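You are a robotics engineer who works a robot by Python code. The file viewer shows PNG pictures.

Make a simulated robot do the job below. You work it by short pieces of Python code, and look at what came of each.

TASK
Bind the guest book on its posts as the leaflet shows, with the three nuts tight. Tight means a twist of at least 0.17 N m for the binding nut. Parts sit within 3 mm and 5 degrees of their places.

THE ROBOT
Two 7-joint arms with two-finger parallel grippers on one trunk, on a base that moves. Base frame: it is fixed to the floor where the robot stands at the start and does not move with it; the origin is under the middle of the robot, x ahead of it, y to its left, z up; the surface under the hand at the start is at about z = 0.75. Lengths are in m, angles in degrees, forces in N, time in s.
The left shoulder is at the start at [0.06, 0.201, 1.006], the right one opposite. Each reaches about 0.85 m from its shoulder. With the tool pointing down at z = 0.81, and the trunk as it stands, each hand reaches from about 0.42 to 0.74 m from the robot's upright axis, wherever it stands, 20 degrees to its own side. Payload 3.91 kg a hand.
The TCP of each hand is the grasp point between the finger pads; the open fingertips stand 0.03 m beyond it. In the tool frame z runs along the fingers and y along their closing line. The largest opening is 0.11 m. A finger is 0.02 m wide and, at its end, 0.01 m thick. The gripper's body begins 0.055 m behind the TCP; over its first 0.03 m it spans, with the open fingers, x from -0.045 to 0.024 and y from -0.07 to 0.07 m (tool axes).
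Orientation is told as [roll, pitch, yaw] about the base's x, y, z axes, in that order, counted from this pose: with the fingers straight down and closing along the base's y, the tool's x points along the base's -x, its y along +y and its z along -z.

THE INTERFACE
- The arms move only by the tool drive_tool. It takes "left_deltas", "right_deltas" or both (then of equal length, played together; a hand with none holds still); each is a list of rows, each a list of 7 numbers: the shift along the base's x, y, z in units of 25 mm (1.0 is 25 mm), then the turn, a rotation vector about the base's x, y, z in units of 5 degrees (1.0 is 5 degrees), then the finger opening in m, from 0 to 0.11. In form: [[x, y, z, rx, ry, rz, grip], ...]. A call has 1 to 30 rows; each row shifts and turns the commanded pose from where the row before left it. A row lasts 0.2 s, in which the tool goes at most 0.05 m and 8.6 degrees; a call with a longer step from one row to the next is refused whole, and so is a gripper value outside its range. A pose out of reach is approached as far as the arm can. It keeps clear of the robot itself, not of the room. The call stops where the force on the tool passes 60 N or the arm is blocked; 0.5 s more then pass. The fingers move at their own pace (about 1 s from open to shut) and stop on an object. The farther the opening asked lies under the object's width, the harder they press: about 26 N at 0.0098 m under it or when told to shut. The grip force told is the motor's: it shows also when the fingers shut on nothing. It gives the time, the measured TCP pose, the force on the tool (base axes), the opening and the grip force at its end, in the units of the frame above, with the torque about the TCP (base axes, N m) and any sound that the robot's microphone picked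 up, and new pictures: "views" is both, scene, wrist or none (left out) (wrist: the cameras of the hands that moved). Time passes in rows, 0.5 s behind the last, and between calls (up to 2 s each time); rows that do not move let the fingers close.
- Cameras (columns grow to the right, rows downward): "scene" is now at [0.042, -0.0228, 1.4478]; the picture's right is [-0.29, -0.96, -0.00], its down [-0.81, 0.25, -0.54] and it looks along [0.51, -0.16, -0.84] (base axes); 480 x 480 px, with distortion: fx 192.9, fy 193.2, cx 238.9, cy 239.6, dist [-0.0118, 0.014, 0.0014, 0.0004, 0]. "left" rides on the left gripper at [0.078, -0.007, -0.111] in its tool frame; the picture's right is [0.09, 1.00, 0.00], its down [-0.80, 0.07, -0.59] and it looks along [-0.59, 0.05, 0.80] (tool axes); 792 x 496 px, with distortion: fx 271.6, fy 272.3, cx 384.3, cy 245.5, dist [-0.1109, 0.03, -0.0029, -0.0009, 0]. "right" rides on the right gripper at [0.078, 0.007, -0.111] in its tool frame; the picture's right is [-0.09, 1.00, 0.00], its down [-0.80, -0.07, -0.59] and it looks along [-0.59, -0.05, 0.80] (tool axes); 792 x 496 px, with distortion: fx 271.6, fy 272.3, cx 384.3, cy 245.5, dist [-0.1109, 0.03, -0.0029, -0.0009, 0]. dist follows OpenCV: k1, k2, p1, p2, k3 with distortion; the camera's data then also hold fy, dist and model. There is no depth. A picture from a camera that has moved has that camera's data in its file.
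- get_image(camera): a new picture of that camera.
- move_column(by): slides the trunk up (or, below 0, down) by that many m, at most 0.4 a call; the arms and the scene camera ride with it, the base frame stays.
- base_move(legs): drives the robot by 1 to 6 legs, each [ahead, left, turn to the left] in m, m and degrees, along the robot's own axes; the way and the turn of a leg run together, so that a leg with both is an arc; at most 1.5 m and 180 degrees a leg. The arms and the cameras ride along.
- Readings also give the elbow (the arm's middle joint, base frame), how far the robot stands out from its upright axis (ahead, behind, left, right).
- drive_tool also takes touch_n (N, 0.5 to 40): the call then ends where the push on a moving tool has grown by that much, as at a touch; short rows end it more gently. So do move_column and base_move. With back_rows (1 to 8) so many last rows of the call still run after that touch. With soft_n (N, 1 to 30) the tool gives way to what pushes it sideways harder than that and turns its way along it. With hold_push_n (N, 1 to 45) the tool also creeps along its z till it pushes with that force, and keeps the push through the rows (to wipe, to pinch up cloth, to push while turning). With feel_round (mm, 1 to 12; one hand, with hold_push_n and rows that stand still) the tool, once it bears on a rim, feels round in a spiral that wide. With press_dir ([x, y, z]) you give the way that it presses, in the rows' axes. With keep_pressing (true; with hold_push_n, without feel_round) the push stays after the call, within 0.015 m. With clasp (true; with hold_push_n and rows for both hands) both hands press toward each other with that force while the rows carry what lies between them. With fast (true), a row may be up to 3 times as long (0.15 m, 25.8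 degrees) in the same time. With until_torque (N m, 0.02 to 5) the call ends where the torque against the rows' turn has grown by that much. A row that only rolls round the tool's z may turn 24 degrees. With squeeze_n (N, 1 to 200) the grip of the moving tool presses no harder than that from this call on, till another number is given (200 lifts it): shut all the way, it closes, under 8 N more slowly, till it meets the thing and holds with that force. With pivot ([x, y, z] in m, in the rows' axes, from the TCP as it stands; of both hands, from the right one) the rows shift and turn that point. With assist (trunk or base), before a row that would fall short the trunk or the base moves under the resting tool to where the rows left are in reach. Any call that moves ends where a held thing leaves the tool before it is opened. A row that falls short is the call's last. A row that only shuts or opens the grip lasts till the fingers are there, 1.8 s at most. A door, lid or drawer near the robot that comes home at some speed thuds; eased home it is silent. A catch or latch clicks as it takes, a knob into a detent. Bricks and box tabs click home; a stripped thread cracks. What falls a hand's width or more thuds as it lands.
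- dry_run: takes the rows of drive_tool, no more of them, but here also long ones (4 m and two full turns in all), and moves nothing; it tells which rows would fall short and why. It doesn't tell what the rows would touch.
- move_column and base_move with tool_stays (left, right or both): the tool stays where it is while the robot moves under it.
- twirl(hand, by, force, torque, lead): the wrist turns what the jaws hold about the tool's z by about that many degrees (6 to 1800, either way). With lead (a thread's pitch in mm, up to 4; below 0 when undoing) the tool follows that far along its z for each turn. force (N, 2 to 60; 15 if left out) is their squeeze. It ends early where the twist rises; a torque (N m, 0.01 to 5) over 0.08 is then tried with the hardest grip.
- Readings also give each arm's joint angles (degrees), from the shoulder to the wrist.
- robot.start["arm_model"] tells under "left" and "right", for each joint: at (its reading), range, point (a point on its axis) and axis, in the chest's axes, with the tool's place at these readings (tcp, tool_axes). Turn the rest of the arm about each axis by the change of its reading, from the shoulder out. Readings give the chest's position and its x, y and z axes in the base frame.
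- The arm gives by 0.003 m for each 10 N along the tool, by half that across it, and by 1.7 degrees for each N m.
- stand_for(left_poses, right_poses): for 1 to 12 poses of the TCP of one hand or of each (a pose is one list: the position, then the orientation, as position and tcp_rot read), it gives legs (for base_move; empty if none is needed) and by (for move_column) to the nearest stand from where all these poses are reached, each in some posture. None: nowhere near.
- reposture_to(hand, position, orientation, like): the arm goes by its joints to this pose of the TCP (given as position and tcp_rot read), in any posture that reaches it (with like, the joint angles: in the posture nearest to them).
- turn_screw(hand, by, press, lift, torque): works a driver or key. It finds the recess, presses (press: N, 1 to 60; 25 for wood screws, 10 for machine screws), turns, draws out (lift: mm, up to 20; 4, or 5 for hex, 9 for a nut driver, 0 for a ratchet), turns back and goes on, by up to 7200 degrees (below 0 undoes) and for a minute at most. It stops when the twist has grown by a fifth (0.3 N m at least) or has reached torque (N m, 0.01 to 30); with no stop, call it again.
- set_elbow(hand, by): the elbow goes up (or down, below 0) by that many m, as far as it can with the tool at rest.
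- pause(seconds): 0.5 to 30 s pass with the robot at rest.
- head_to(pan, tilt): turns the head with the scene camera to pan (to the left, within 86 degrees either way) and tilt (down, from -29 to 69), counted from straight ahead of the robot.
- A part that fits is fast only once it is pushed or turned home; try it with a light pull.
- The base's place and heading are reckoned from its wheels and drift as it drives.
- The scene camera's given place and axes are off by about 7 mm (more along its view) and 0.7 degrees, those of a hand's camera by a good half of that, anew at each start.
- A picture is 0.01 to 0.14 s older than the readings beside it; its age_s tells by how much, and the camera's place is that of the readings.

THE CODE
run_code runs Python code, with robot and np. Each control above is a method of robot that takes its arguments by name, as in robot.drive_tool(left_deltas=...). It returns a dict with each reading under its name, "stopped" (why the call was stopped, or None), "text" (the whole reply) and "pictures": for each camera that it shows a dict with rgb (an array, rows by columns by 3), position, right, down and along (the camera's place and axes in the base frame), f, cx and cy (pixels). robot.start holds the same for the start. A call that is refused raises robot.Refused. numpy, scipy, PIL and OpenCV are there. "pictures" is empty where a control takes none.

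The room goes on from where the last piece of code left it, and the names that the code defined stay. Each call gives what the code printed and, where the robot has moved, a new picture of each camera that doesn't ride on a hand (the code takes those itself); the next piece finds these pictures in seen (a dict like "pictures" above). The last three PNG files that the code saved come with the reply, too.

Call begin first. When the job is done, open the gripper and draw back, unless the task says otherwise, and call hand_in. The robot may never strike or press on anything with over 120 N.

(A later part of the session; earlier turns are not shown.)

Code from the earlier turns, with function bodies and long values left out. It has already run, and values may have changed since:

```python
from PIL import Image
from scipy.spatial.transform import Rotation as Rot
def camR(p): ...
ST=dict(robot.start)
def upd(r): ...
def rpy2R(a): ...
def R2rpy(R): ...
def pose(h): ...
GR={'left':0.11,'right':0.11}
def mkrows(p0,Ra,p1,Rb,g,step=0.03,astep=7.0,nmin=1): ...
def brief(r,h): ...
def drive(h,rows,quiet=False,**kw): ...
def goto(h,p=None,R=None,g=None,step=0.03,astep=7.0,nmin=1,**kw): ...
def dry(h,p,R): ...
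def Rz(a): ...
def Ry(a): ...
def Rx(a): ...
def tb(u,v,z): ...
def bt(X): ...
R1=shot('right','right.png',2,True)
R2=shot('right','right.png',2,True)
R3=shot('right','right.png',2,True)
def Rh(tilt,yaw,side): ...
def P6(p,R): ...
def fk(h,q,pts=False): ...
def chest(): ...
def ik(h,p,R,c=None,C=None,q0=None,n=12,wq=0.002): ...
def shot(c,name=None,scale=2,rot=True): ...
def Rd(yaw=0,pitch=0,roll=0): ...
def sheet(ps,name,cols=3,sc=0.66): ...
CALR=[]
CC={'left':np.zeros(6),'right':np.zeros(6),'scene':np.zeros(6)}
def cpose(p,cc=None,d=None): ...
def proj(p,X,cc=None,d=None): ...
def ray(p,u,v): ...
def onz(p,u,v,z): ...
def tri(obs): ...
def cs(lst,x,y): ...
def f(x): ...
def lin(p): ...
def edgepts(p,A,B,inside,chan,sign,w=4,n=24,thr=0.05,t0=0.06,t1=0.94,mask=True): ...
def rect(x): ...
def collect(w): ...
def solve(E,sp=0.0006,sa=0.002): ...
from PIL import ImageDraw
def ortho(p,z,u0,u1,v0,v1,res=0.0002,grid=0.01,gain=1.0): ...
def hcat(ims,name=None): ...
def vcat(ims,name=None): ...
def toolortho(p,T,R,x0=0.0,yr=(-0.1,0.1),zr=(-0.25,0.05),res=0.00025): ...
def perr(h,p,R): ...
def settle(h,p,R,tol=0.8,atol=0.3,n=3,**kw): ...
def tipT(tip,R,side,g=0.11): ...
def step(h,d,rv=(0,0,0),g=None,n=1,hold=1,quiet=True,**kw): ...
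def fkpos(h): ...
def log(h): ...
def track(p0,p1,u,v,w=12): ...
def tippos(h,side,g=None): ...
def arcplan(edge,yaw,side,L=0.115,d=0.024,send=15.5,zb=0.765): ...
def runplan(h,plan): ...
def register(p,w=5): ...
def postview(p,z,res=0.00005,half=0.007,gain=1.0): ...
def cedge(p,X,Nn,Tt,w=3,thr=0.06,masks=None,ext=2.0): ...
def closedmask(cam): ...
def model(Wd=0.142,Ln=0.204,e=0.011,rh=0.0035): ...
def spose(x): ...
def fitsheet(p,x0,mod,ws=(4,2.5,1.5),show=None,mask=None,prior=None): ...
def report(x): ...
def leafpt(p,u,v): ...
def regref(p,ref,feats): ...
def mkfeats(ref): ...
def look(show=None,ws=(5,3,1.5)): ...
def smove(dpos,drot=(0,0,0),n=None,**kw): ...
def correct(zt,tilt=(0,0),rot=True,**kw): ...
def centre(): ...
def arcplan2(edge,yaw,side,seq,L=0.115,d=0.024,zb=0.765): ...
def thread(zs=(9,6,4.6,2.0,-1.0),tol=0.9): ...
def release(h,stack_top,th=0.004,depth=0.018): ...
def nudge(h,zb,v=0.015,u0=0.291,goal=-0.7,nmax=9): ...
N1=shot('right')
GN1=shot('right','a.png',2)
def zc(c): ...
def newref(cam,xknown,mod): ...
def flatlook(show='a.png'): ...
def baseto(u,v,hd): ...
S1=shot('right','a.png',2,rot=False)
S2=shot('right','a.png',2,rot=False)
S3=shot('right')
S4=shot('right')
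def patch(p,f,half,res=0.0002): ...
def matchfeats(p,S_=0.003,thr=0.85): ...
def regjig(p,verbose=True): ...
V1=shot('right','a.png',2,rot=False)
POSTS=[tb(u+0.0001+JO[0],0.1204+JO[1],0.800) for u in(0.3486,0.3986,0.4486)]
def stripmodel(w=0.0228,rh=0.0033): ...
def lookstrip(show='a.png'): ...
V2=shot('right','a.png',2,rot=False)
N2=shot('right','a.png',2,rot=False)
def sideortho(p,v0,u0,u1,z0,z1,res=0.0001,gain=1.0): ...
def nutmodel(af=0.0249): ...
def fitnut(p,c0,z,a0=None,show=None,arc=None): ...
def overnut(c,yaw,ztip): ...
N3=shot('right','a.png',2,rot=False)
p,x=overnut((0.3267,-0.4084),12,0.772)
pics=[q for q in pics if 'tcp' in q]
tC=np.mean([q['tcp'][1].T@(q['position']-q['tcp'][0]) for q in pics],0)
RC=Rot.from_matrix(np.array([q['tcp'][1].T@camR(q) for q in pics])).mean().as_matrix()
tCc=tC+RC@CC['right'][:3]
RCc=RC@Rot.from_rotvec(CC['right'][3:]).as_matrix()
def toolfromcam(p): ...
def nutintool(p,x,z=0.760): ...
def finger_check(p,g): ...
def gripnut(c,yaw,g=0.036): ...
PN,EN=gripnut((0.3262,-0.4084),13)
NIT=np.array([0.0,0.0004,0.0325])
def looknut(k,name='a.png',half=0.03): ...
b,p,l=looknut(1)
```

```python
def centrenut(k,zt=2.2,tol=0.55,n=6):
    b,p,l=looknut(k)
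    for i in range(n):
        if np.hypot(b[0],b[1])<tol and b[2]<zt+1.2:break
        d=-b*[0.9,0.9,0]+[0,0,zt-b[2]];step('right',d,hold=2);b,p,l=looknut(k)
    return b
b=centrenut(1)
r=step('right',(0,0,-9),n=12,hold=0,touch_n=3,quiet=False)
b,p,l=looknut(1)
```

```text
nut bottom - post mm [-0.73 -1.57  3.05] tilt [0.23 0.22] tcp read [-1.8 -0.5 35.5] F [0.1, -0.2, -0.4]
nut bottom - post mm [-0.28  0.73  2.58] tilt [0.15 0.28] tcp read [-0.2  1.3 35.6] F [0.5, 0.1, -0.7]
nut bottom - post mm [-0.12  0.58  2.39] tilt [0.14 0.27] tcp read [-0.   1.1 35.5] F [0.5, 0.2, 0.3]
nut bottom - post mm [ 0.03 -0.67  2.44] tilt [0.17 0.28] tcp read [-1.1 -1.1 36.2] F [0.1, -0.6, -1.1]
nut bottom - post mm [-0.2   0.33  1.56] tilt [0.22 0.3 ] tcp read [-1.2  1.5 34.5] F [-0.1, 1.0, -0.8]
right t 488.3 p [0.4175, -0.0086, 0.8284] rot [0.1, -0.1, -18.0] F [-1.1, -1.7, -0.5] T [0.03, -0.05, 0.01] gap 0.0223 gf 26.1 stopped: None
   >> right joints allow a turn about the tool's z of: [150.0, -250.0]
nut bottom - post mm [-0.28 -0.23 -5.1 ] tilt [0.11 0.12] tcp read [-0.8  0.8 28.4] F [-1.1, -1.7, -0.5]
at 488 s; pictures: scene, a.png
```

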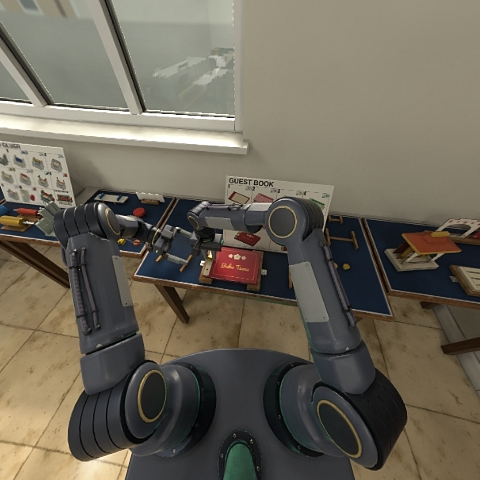

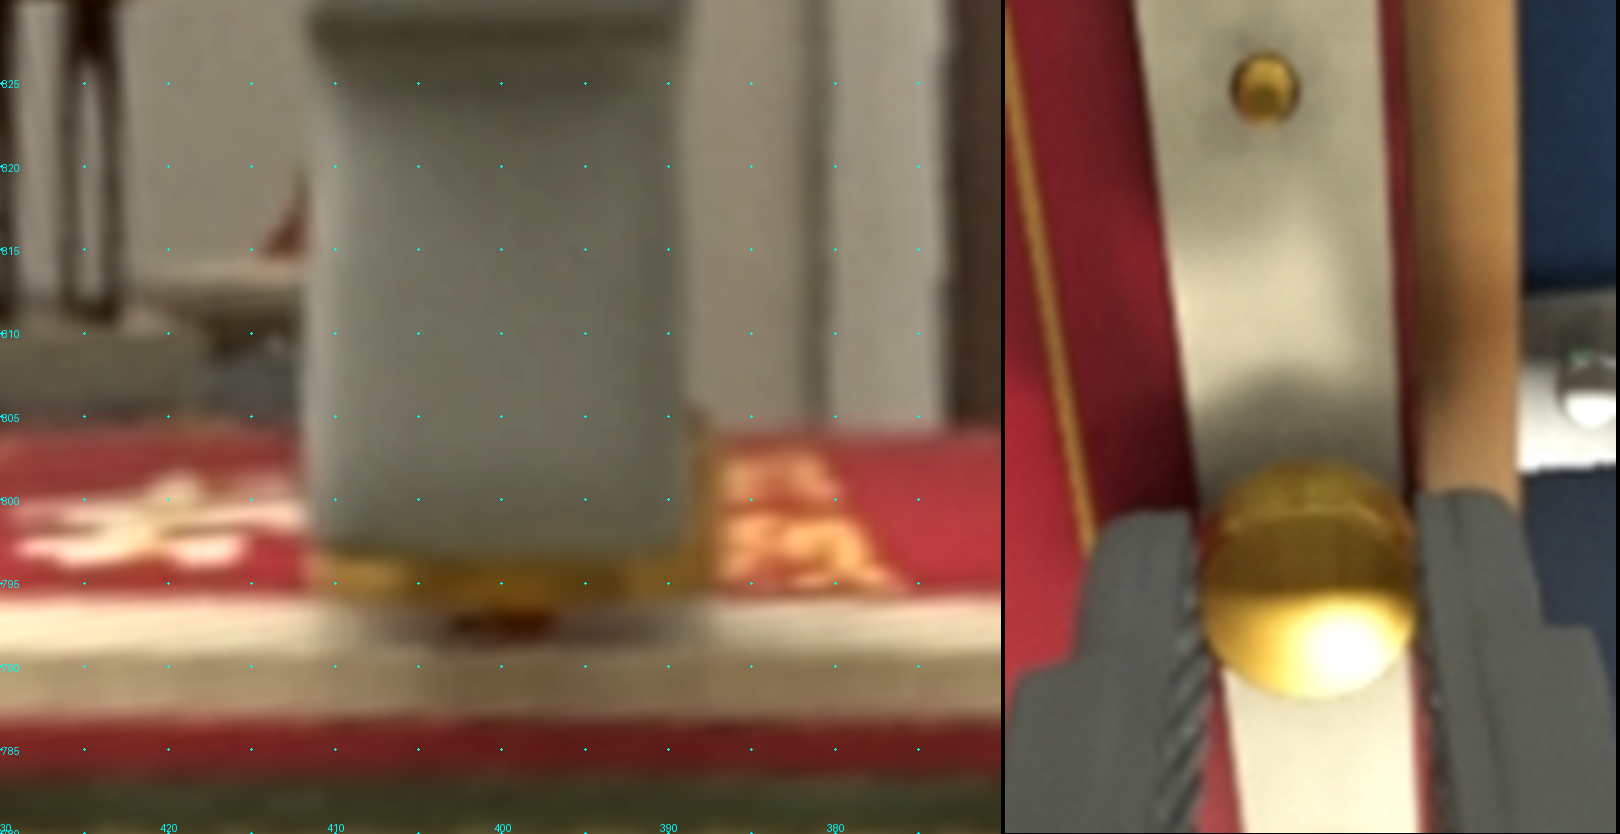

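```python
r=step('right',(0,0,-3.5),n=8,hold=0,touch_n=2.5,quiet=False)
r=upd(robot.pause(seconds=0.6));print(r['right_mean force'])
b,p,l=looknut(1)
```

```text
right t 489.6 p [0.4176, -0.0082, 0.8284] rot [0.1, -0.1, -18.3] F [0.6, -0.5, -0.8] T [0.0, -0.02, 0.0] gap 0.0223 gf 26.3 stopped: stopped in row 4 (right hand): the force on the tool changed by as much as was asked; the commanded pose now lies on the row's line, as far along as the tool got
   >> right joints allow a turn about the tool's z of: [150.0, -250.0] | stopped in row 4 (right hand): the force on the tool changed by as much as was asked; the commanded pose now lies on the row's line, as far along as the tool got
[0.95, -0.04, -0.51]
nut bottom - post mm [-0.29 -0.24 -5.1 ] tilt [0.05 0.11] tcp read [-0.9  1.2 28.4] F [0.1, 0.1, -0.3]
at 490 s; pictures: scene, a.png
```

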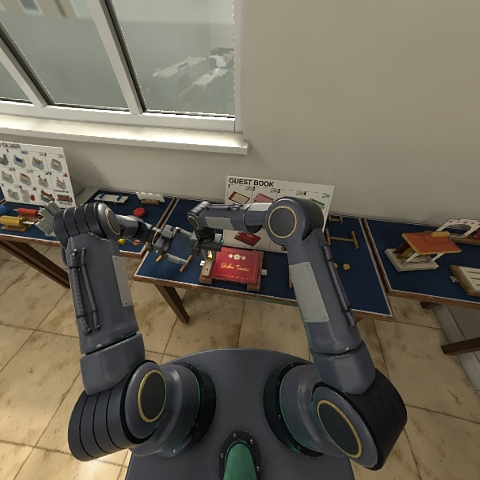

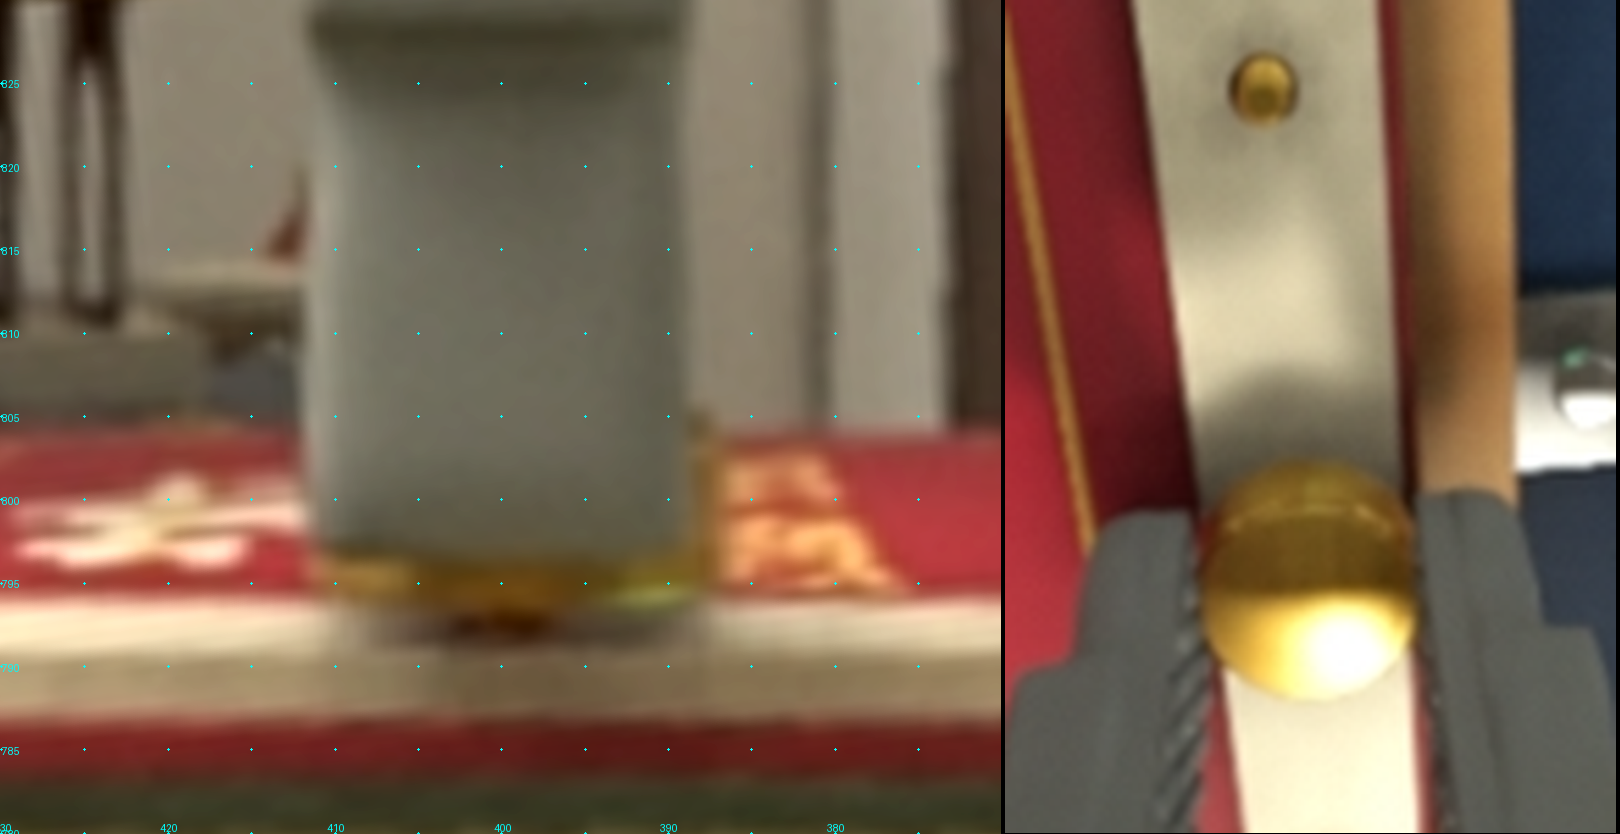

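```python
def tw(**kw):
    r=upd(robot.twirl(hand='right',**kw));GR['right']=r['right_finger_gap'];brief(r,'right');print('   q7',ST['right_joint angles'][6],'tcp',bt(pose('right')[0]),[k for k in r if k not in robot.start]);return r
def side(k,name='a.png',half=0.03):
    l=shot('left');u=bt(POSTS[k])[0];p=shot('right')
    hcat([sideortho(l,0.1216,u-half,u+half,0.780,0.830,res=0.00006,gain=1.2),Image.fromarray(p['rgb']).crop((330,110,440,260)).resize((611,833),Image.LANCZOS)],name);return l,p
r=tw(by=360,force=15,lead=0.8)
l,p=side(1)
```

```text
right t 515.7 p [0.4165, -0.0081, 0.8273] rot [-0.1, 0.0, -18.4] F [0.0, 0.5, -0.8] T [-0.03, 0.01, -0.01] gap 0.0357 gf 0.2 stopped: None
   >> fingers rolled: 360.0 | strokes: 4
   q7 55.9 tcp [0.3982 0.1225 0.8273] ['left_mean force', 'right_mean force', 'fingers rolled', 'strokes']
at 516 s; pictures: scene, a.png
```

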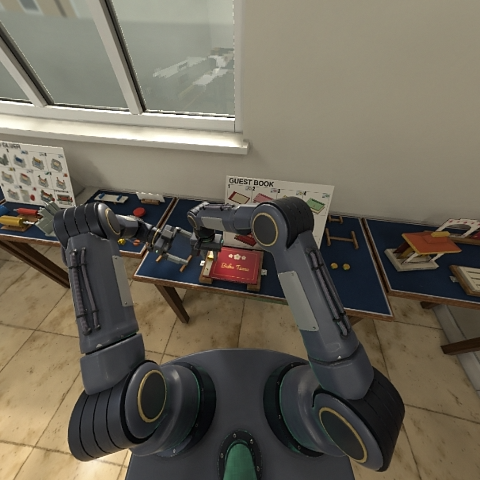

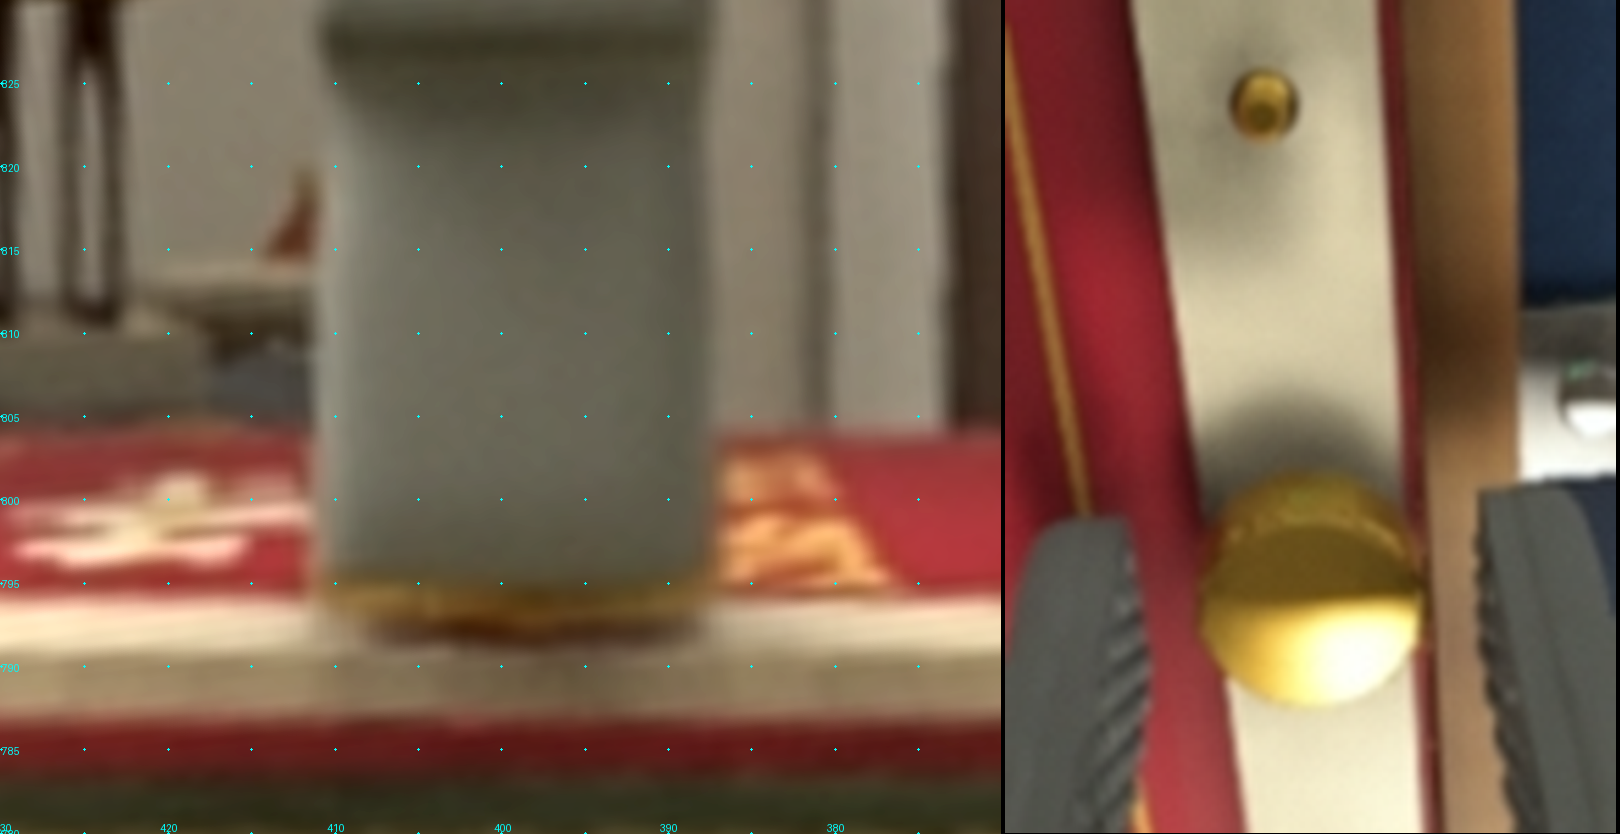

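```python
r=tw(by=900,force=15,lead=1.0)
print(r['text'].split('\n')[-4:])
l,p=side(1)
```

```text
right t 573.2 p [0.4166, -0.0099, 0.8262] rot [-0.7, 0.7, -18.6] F [-0.9, -1.1, 0.3] T [-0.01, 0.0, -0.01] gap 0.0356 gf 0.2 stopped: None
   >> fingers rolled: 900.0 | strokes: 7
   q7 50.7 tcp [0.3988 0.1209 0.8262] ['left_mean force', 'right_mean force', 'fingers rolled', 'strokes']
['chest axes: [[0.9886, -0.1507, -0.0026], [0.1507, 0.9886, -0.0012], [0.0028, 0.0008, 1.0]]', 'head pan, tilt: [0.0, 50.0]', 'fingers rolled: 900.0', 'strokes: 7']
at 573 s; pictures: scene, a.png
```

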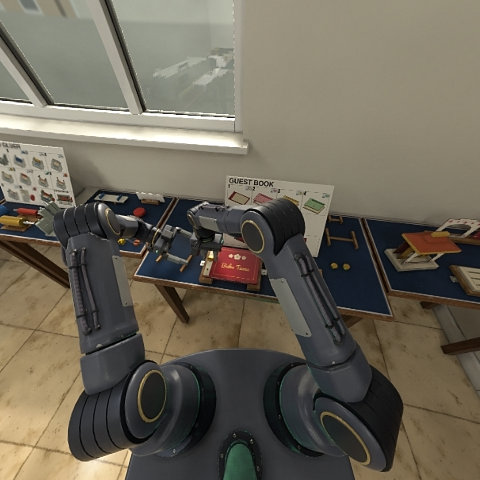

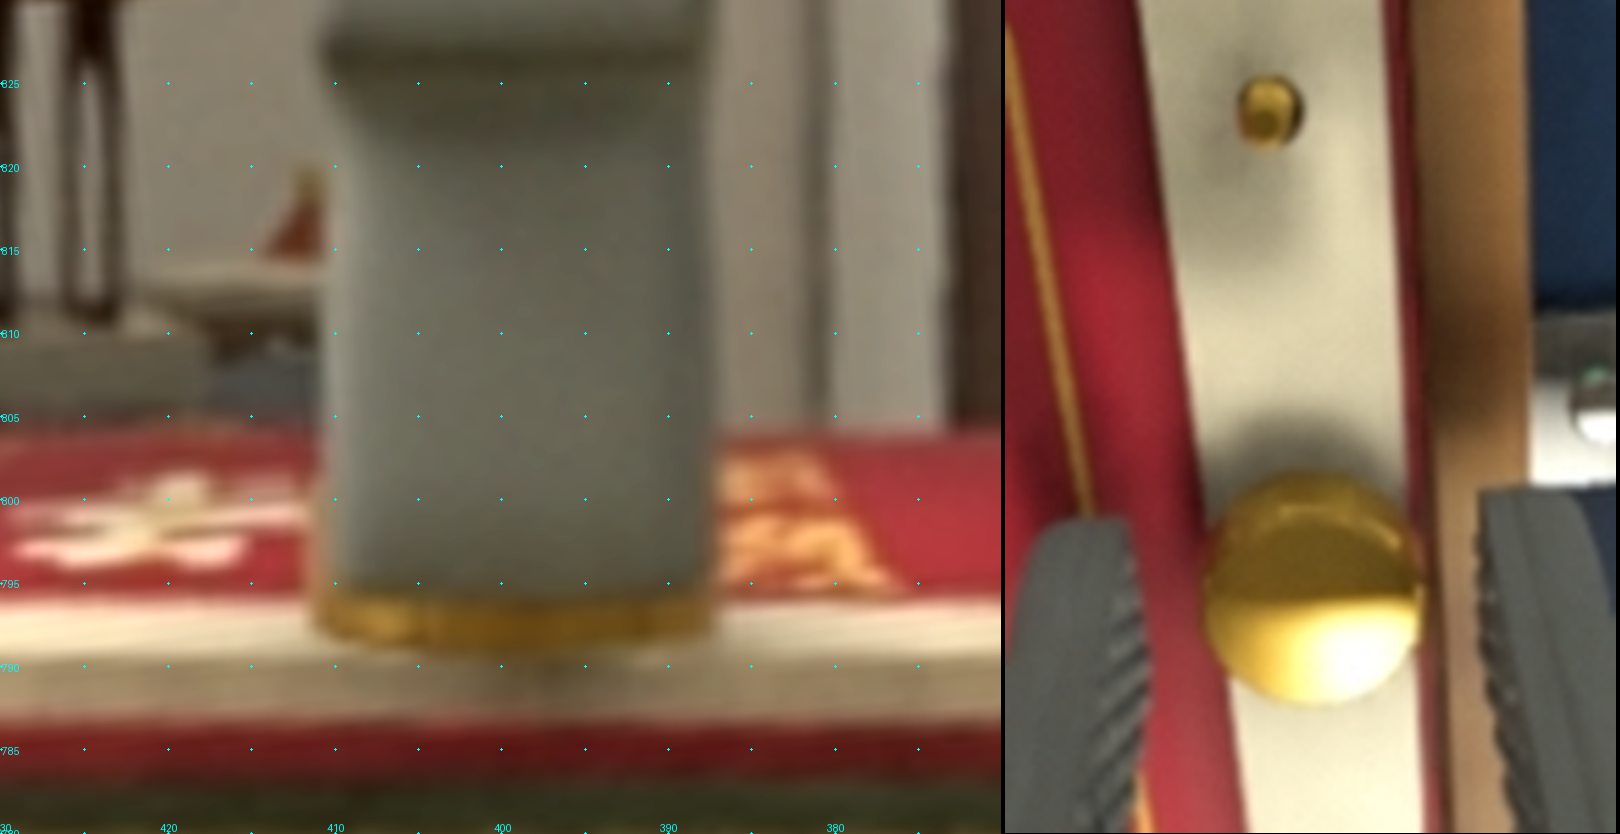

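```python
def meantq(n=6):
    T=[];F=[]
    for i in range(n):
        r=upd(robot.pause(seconds=0.5));T.append(r['right_torque']);F.append(r['right_ft_force'])
    T=np.array(T);return T.mean(0),T.std(0)/np.sqrt(n),np.mean(F,0)
def yawnow():
    T,R=pose('right');x=bt(-R[:,0]);return np.degrees(np.arctan2(x[1],x[0]))
def turn(deg,per=2.5,lim=0.1,dz=0.0):
    n=int(np.ceil(abs(deg)/per));y0=yawnow()
    r=drive('right',[[0,0,dz/25/n,0,0,-deg/5/n,0.0]]*n,quiet=True,until_torque=lim)
    m,s,F=meantq(4);print('turned %.1f'%((y0-yawnow()+180)%360-180),'yaw %.1f'%yawnow(),'Tz %.3f +- %.3f'%(m[2],s[2]),'F',F.round(1),'gap',ST['right_finger_gap'],'gf',ST['right_grip_force']);return r,m[2]
print('open',meantq())
step('right',(0,0,0),g=0.0,hold=5,squeeze_n=200,quiet=False)
print('shut',meantq())
r,t=turn(30,lim=0.1)
```

```text
open (array([-0.0067, -0.01  ,  0.005 ]), array([0.0056, 0.0033, 0.0066]), array([-0.1333, -0.05  ,  0.05  ]))
right t 578.0 p [0.4165, -0.0096, 0.8264] rot [-0.7, 0.7, -18.6] F [0.5, 1.2, -0.4] T [0.02, -0.01, 0.06] gap 0.0227 gf 25.8 stopped: None
   >> right joints allow a turn about the tool's z of: [150.0, -240.0]
shut (array([ 0.0333, -0.0017,  0.015 ]), array([0.0056, 0.0037, 0.0081]), array([-0.0833,  1.5833, -0.0667]))
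right t 581.9 p [0.4167, -0.0097, 0.8264] rot [-0.7, 0.9, -20.5] F [-0.3, 0.4, -0.4] T [0.0, 0.0, -0.12] gap 0.0227 gf 25.8 stopped: stopped in row 3 (right hand): the torque grew by the amount asked; the commanded pose is now the measured one
   >> right joints allow a turn about the tool's z of: [150.0, -250.0] | stopped in row 3 (right hand): the torque grew by the amount asked; the commanded pose is now the measured one
turned 1.7 yaw -2.1 Tz -0.065 +- 0.011 F [ 0.4  0.8 -0.2] gap 0.0227 gf 26.2
at 584 s; pictures: scene
```

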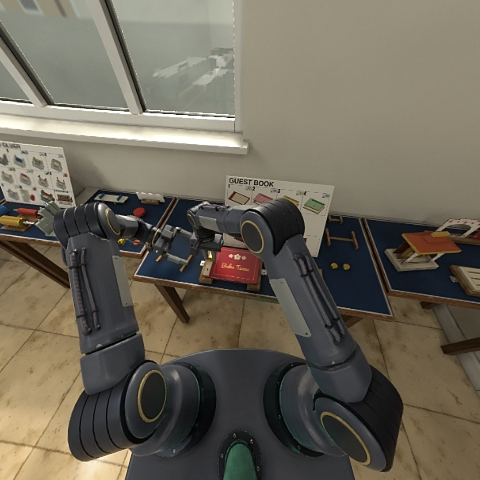

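```python
def creep(deg,n=2,reads=3):
    r=drive('right',[[0,0,0,0,0,-deg/5/n,0.0]]*n,quiet=True)
    t0=r['right_torque'][2];m,s,F=meantq(reads);t=(m[2]*reads+t0)/(reads+1)
    print('yaw %.1f q7 %.1f'%(yawnow(),ST['right_joint angles'][6]),'Tz end %.2f mean %.3f'%(t0,m[2]),'F',F.round(1),'gap',ST['right_finger_gap'],[l for l in r['text'].split('\n') if 'sound' in l or 'heard' in l]);return t
for i in range(10):
    t=creep(0.7)
    if t>0.17:break
```

```text
yaw -2.5 q7 52.4 Tz end 0.14 mean 0.083 F [-3.   0.3  0.3] gap 0.0227 []
yaw -3.3 q7 53.0 Tz end 0.15 mean 0.067 F [-0.5  0.  -0.2] gap 0.0227 []
yaw -3.8 q7 53.5 Tz end 0.14 mean 0.053 F [-2.9  0.4  2.6] gap 0.0227 []
yaw -4.5 q7 54.2 Tz end 0.15 mean 0.047 F [-2.   1.2 -0.3] gap 0.0227 []
yaw -5.5 q7 55.0 Tz end 0.14 mean 0.080 F [ 0.9  3.1 -0.2] gap 0.0227 []
yaw -6.0 q7 55.5 Tz end 0.10 mean 0.060 F [-0.2  1.1  0.1] gap 0.0227 []
yaw -6.7 q7 56.1 Tz end 0.14 mean 0.047 F [0.2 0.5 0.1] gap 0.0227 []
yaw -7.4 q7 56.6 Tz end 0.12 mean 0.053 F [0.4 0.3 3.1] gap 0.0227 []
yaw -8.1 q7 57.2 Tz end 0.15 mean 0.070 F [ 0.7 -0.   2.9] gap 0.0227 []
yaw -9.0 q7 57.9 Tz end 0.14 mean 0.080 F [0.1 0.5 2.9] gap 0.0227 []
at 605 s; pictures: scene
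```

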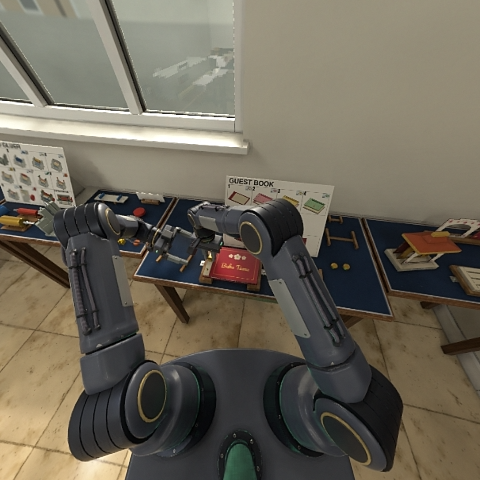

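```python
def nutcrop(p): return Image.fromarray(p['rgb']).crop((360,188,412,243)).resize((624,660),Image.BICUBIC)
pa=shot('right');print(meantq(4))
y0=yawnow()
r=drive('right',[[0,0,0,0,0,-1.0/5,0.0]]*25,until_torque=0.2)
print('turned',y0-yawnow())
pb=shot('right')
hcat([nutcrop(pa),nutcrop(pb)],'a.png')
```

```text
(array([ 0.015 , -0.0075,  0.05  ]), array([0.0025, 0.0074, 0.0035]), array([0.35 , 0.225, 2.65 ]))
right t 615.6 p [0.417, -0.0096, 0.8263] rot [-0.4, 0.8, -52.0] F [-0.1, 1.1, -3.4] T [0.01, -0.04, 0.19] gap 0.0227 gf 25.9 stopped: None
   >> right joints allow a turn about the tool's z of: [120.0, -280.0]
turned 24.799999999999997
at 616 s; pictures: scene, a.png
```

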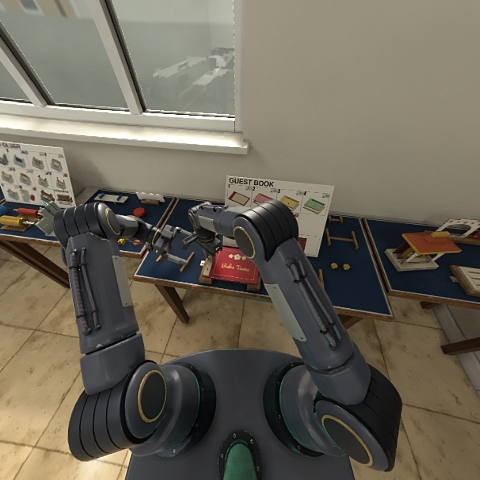

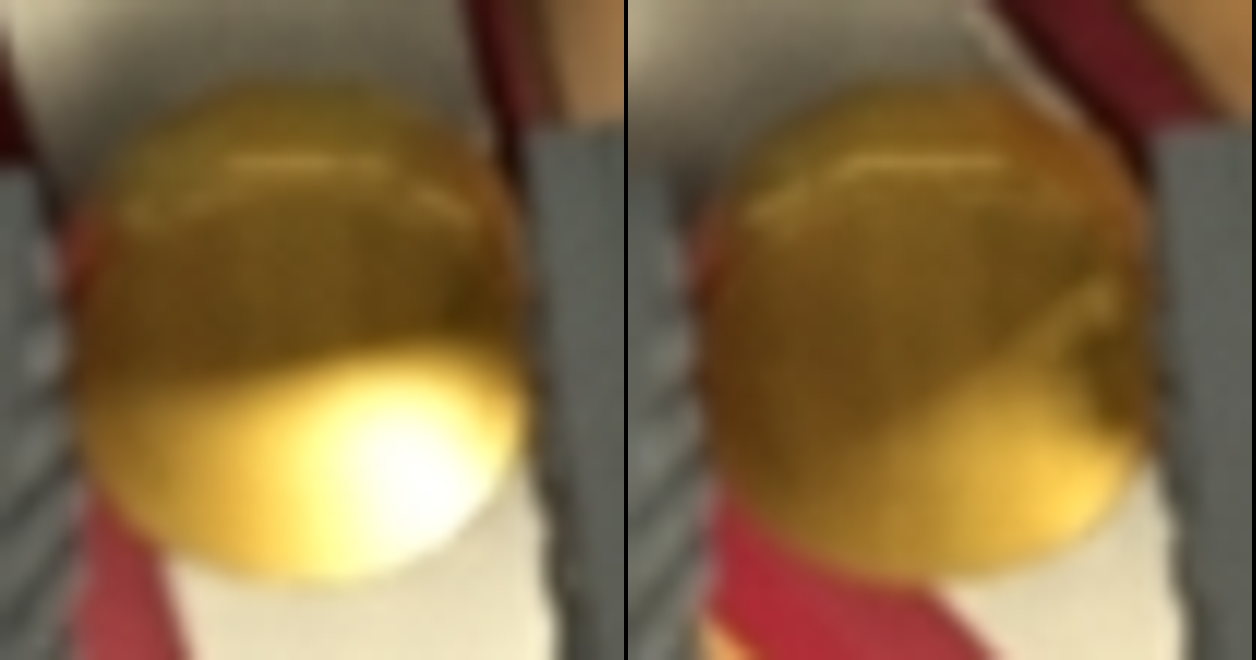

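```python
ims=[nutcrop(pb)]
for i in range(2):
    y0=yawnow()
    r=drive('right',[[0,0,0,0,0,-1.0/5,0.0]]*13,until_torque=0.3)
    print('turned',y0-yawnow());ims.append(nutcrop(shot('right')))
    if r['stopped'] or r['right_torque'][2]>0.245:break
hcat([i.resize((520,550)) for i in ims],'a.png')
```

```text
right t 618.4 p [0.4166, -0.0095, 0.8263] rot [-0.5, 0.9, -64.8] F [0.6, 0.2, -3.0] T [0.03, 0.0, 0.15] gap 0.0227 gf 25.7 stopped: None
   >> right joints allow a turn about the tool's z of: [100.0, -290.0]
turned 12.800000000000011
right t 621.2 p [0.4182, -0.0091, 0.8255] rot [-0.5, 1.0, -77.6] F [0.2, 0.8, -0.8] T [0.03, -0.04, 0.17] gap 0.0227 gf 25.7 stopped: None
   >> right joints allow a turn about the tool's z of: [90.0, -300.0]
turned 12.799999999999969
at 621 s; pictures: scene, a.png
```

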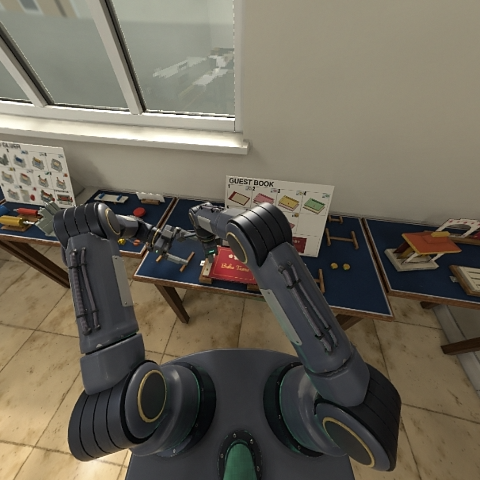

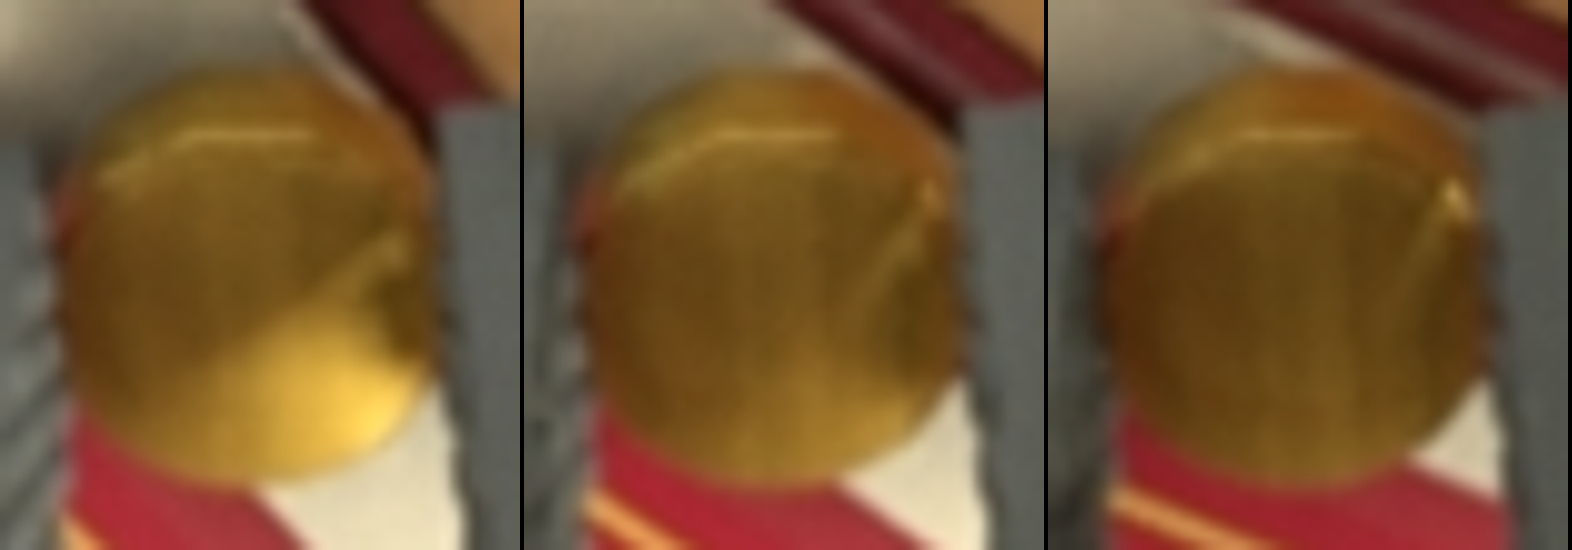

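```python
def regrip(k,back):
    step('right',(0,0,0),g=0.036,hold=2)
    n=int(np.ceil(abs(back)/15));drive('right',[[0,0,0,0,0,back/5/n,0.036]]*n+[[0,0,0,0,0,0,0.036]],quiet=True)
    for i in range(2):
        p=shot('right')
        try: n=regjig(p,False)
        except Exception: n=0
        T,Rt=toolfromcam(p);b=(bt(T+Rt@np.array([0,0,0.026]))-bt(POSTS[k]))*1000;z=T[2]
        print('  regrip',n,'off',b[:2].round(1),'z %.4f'%z,'tilt',np.degrees(bt(Rt[:,2])[:2]).round(1))
        if np.hypot(*b[:2])<1.0 and abs(z-0.8250)<0.0012:break
        tz=bt(Rt[:,2]);step('right',(-b[0]*.8,-b[1]*.8,(0.8250-z)*800),(-np.degrees(tz[1]),np.degrees(tz[0]),0))
    step('right',(0,0,0),g=0.0,hold=4,squeeze_n=200)
    print('  gap',ST['right_finger_gap'],'F',ST['right_ft_force'],'T',ST['right_torque'],'yaw %.1f'%yawnow())
LOG={0:[],1:[],2:[]};ANG={0:0,1:0,2:0}
def tighten(k,total,per=6,goal=0.225,win=4):
    for i in range(int(total/per)):
        y0=yawnow();r=drive('right',[[0,0,0,0,0,-per/3/5,0.0]]*3,quiet=True,until_torque=0.3)
        ANG[k]+=(y0-yawnow()+180)%360-180;t=r['right_torque'][2];LOG[k].append((ANG[k],t))
        snd=[l for l in r['text'].split('\n') if not l.startswith(('clock','left_','right','trunk travel','robot x','stands out','chest','head pan'))]
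        if snd:print(snd)
        if r['stopped'] or np.linalg.norm(r['right_ft_force'])>12:print('halt',r['right_ft_force']);break
        if len(LOG[k])>=win and np.mean([a[1] for a in LOG[k][-win:]])>=goal:print('goal');break
    print([(round(a),t) for a,t in LOG[k]][-25:],'F',ST['right_ft_force'],'gap',ST['right_finger_gap'],'yaw %.0f'%yawnow())
regrip(1,120)
tighten(1,120)
```

```text
regrip 11 off [-0.5 -1.8] z 0.8258 tilt [-0.3 -1.1]
  regrip 12 off [ 0.6 -0.2] z 0.8262 tilt [0.1 0. ]
  gap 0.0239 F [1.1, -0.6, -0.6] T [-0.01, 0.0, 0.02] yaw 60.2
goal
[(6, 0.18), (12, 0.13), (18, 0.05), (24, -0.05), (30, 0.13), (36, 0.22), (42, 0.24), (48, 0.19), (54, 0.21), (60, 0.27)] F [0.5, -2.9, 0.0] gap 0.0224 yaw 1
at 636 s; pictures: scene
```

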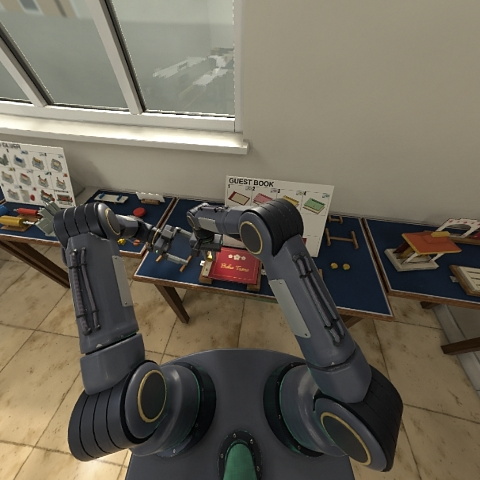

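```python
def sample(k,n=8,deg=1.2):
    ts=[];gs=[]
    for i in range(n):
        y0=yawnow();r=drive('right',[[0,0,0,0,0,-deg/2/5,0.0]]*2,quiet=True);ANG[k]+=(y0-yawnow()+180)%360-180
        ts.append(r['right_torque'][2]);gs.append(r['right_finger_gap'])
        snd=[l for l in r['text'].split('\n') if not l.startswith(('clock','left_','right','trunk travel','robot x','stands out','chest','head pan'))]
        if snd:print(snd)
    print(ts,'mean %.3f +- %.3f'%(np.mean(ts),np.std(ts)/np.sqrt(n-1)),gs,'F',ST['right_ft_force']);return np.mean(ts)
pa=shot('right');t=sample(1);pb=shot('right');hcat([nutcrop(pa),nutcrop(pb)],'a.png')
```

```text
[0.23, 0.26, 0.26, 0.25, 0.23, 0.23, 0.25, 0.22] mean 0.241 +- 0.005 [0.0224, 0.0224, 0.0224, 0.0224, 0.0224, 0.0224, 0.0224, 0.0224] F [-1.1, -1.2, -0.1]
at 641 s; pictures: scene, a.png
```

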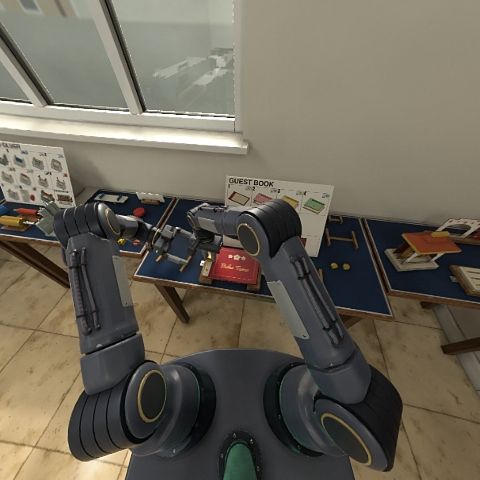

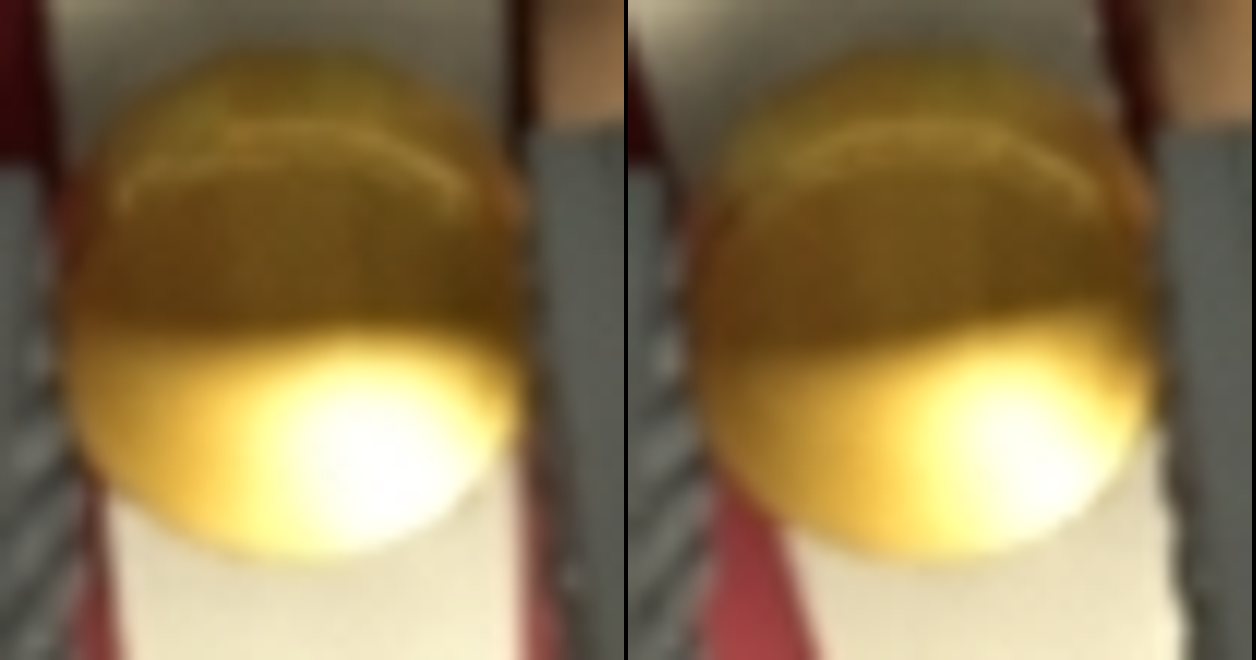

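```python
step('right',(0,0,0),g=0.04,hold=3)
step('right',(0,0,20),n=3)
goto('right',tb(0.40,0.121,0.87),Rd(0),g=0.06,step=0.01,quiet=True)
upd(robot.pause(seconds=0.5))
V3=shot('right');regjig(V3)
X,U,I,O=matchfeats(V3,0.003);print(dict(zip(I,(O[:,:2]*1000).round(1).tolist())))
ortho(V3,0.7925,0.31,0.49,0.06,0.16,res=0.00017).save('b.png')
print(ST['right_joint angles'],bt(ST['right_elbow']))
goto('right',tb(0.38,-0.10,0.89),Rd(0),step=0.025,quiet=True)
goto('right',tb(0.44,-0.42,0.86),Rd(0),g=0.11,step=0.025)
upd(robot.pause(seconds=0.5));N4=shot('right','a.png',2,rot=False)
for c in[(0.476,-0.387),(0.4805,-0.4357)]:print(fitnut(N4,c,0.760))
```

```text
regjig [0, 1, 2, 3, 4, 5, 6, 7, 8, 9, 10, 11, 12, 13, 14, 15, 16, 17] res 0.05 [-3.5  2.   0.4  0.2  5.1 -2.3]
{0: [-0.1, -0.0], 1: [-0.0, 0.0], 2: [0.0, -0.1], 3: [0.0, 0.0], 4: [0.0, 0.0], 5: [0.0, 0.0], 6: [-0.1, 0.0], 7: [-0.0, 0.0], 8: [-0.0, 0.0], 9: [-0.1, -0.1], 10: [0.0, -0.1], 11: [0.4, -0.8], 12: [0.0, -0.7], 13: [0.2, 0.0], 14: [-0.1, -0.1], 15: [0.0, 0.0], 16: [-0.0, 0.0], 17: [-0.0, 0.0], 18: [1.3, -2.5]}
[-40.8, 64.0, -9.5, 64.0, -8.4, 64.4, 49.7] [ 0.2147 -0.0962  1.2102]
right t 651.2 p [0.2892, -0.5347, 0.8641] rot [0.1, -0.3, -18.3] F [0.6, -0.7, 0.7] T [0.0, 0.0, 0.0] gap 0.1101 gf 0.1 stopped: None
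   >> right joints allow a turn about the tool's z of: [230.0, -180.0]
(array([ 0.4771, -0.3862, -8.4496, -0.0001]), np.float64(0.10372294193381004), 21)
(array([ 0.4812, -0.4353, -8.4836, -0.0001]), np.float64(0.07952385203699935), 21)
at 652 s; pictures: scene, b.png, a.png
```

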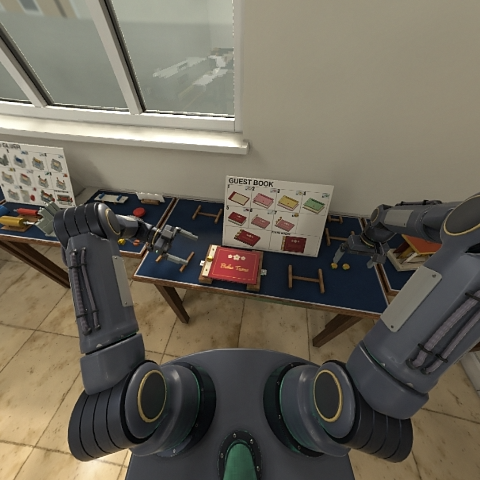

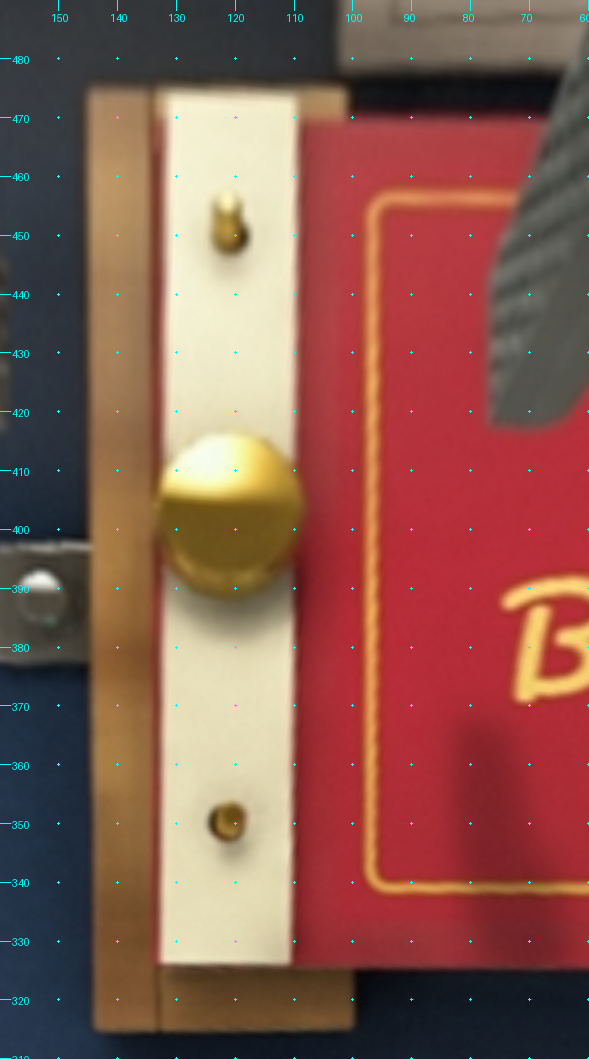

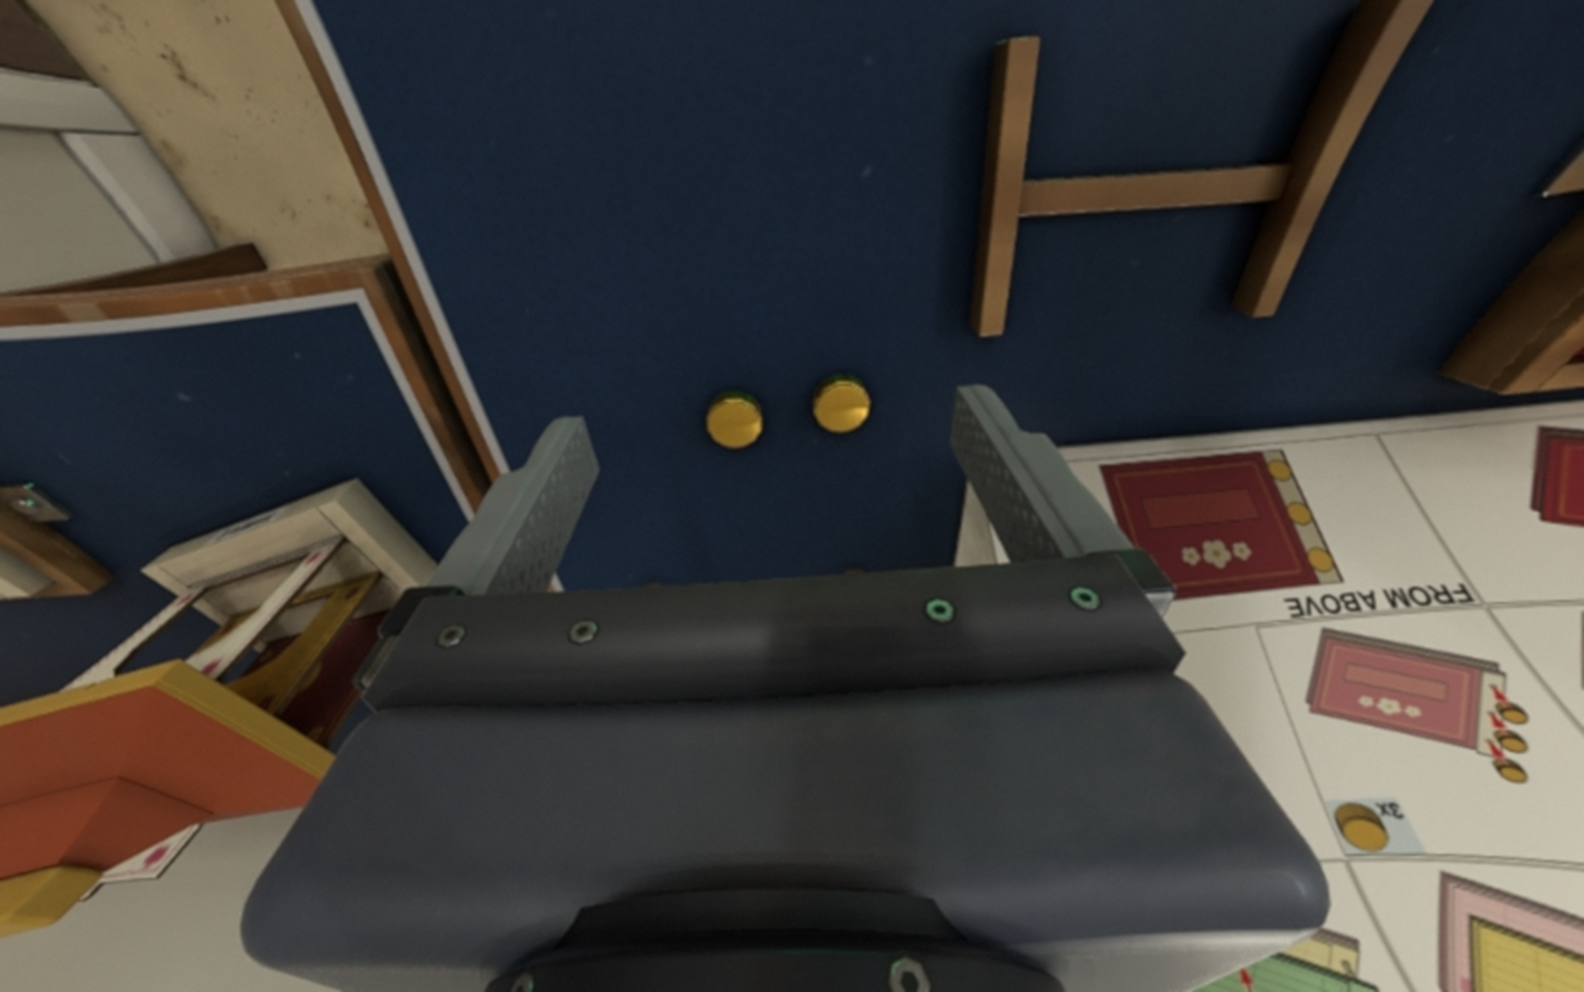

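```python
import inspect
print(pose('right'), pose('left'))
```

```text
(array([ 0.2892, -0.5342,  0.8637]), array([[-0.9494,  0.314 ,  0.0055],
       [ 0.314 ,  0.9494,  0.    ],
       [-0.0052,  0.0017, -1.    ]])) (array([0.4475, 0.0798, 0.8474]), array([[ 0.1326,  0.9502, -0.2821],
       [ 0.3896, -0.3117, -0.8667],
       [-0.9114,  0.005 , -0.4115]]))
at 652 s; pictures: none, as the robot has not moved
```

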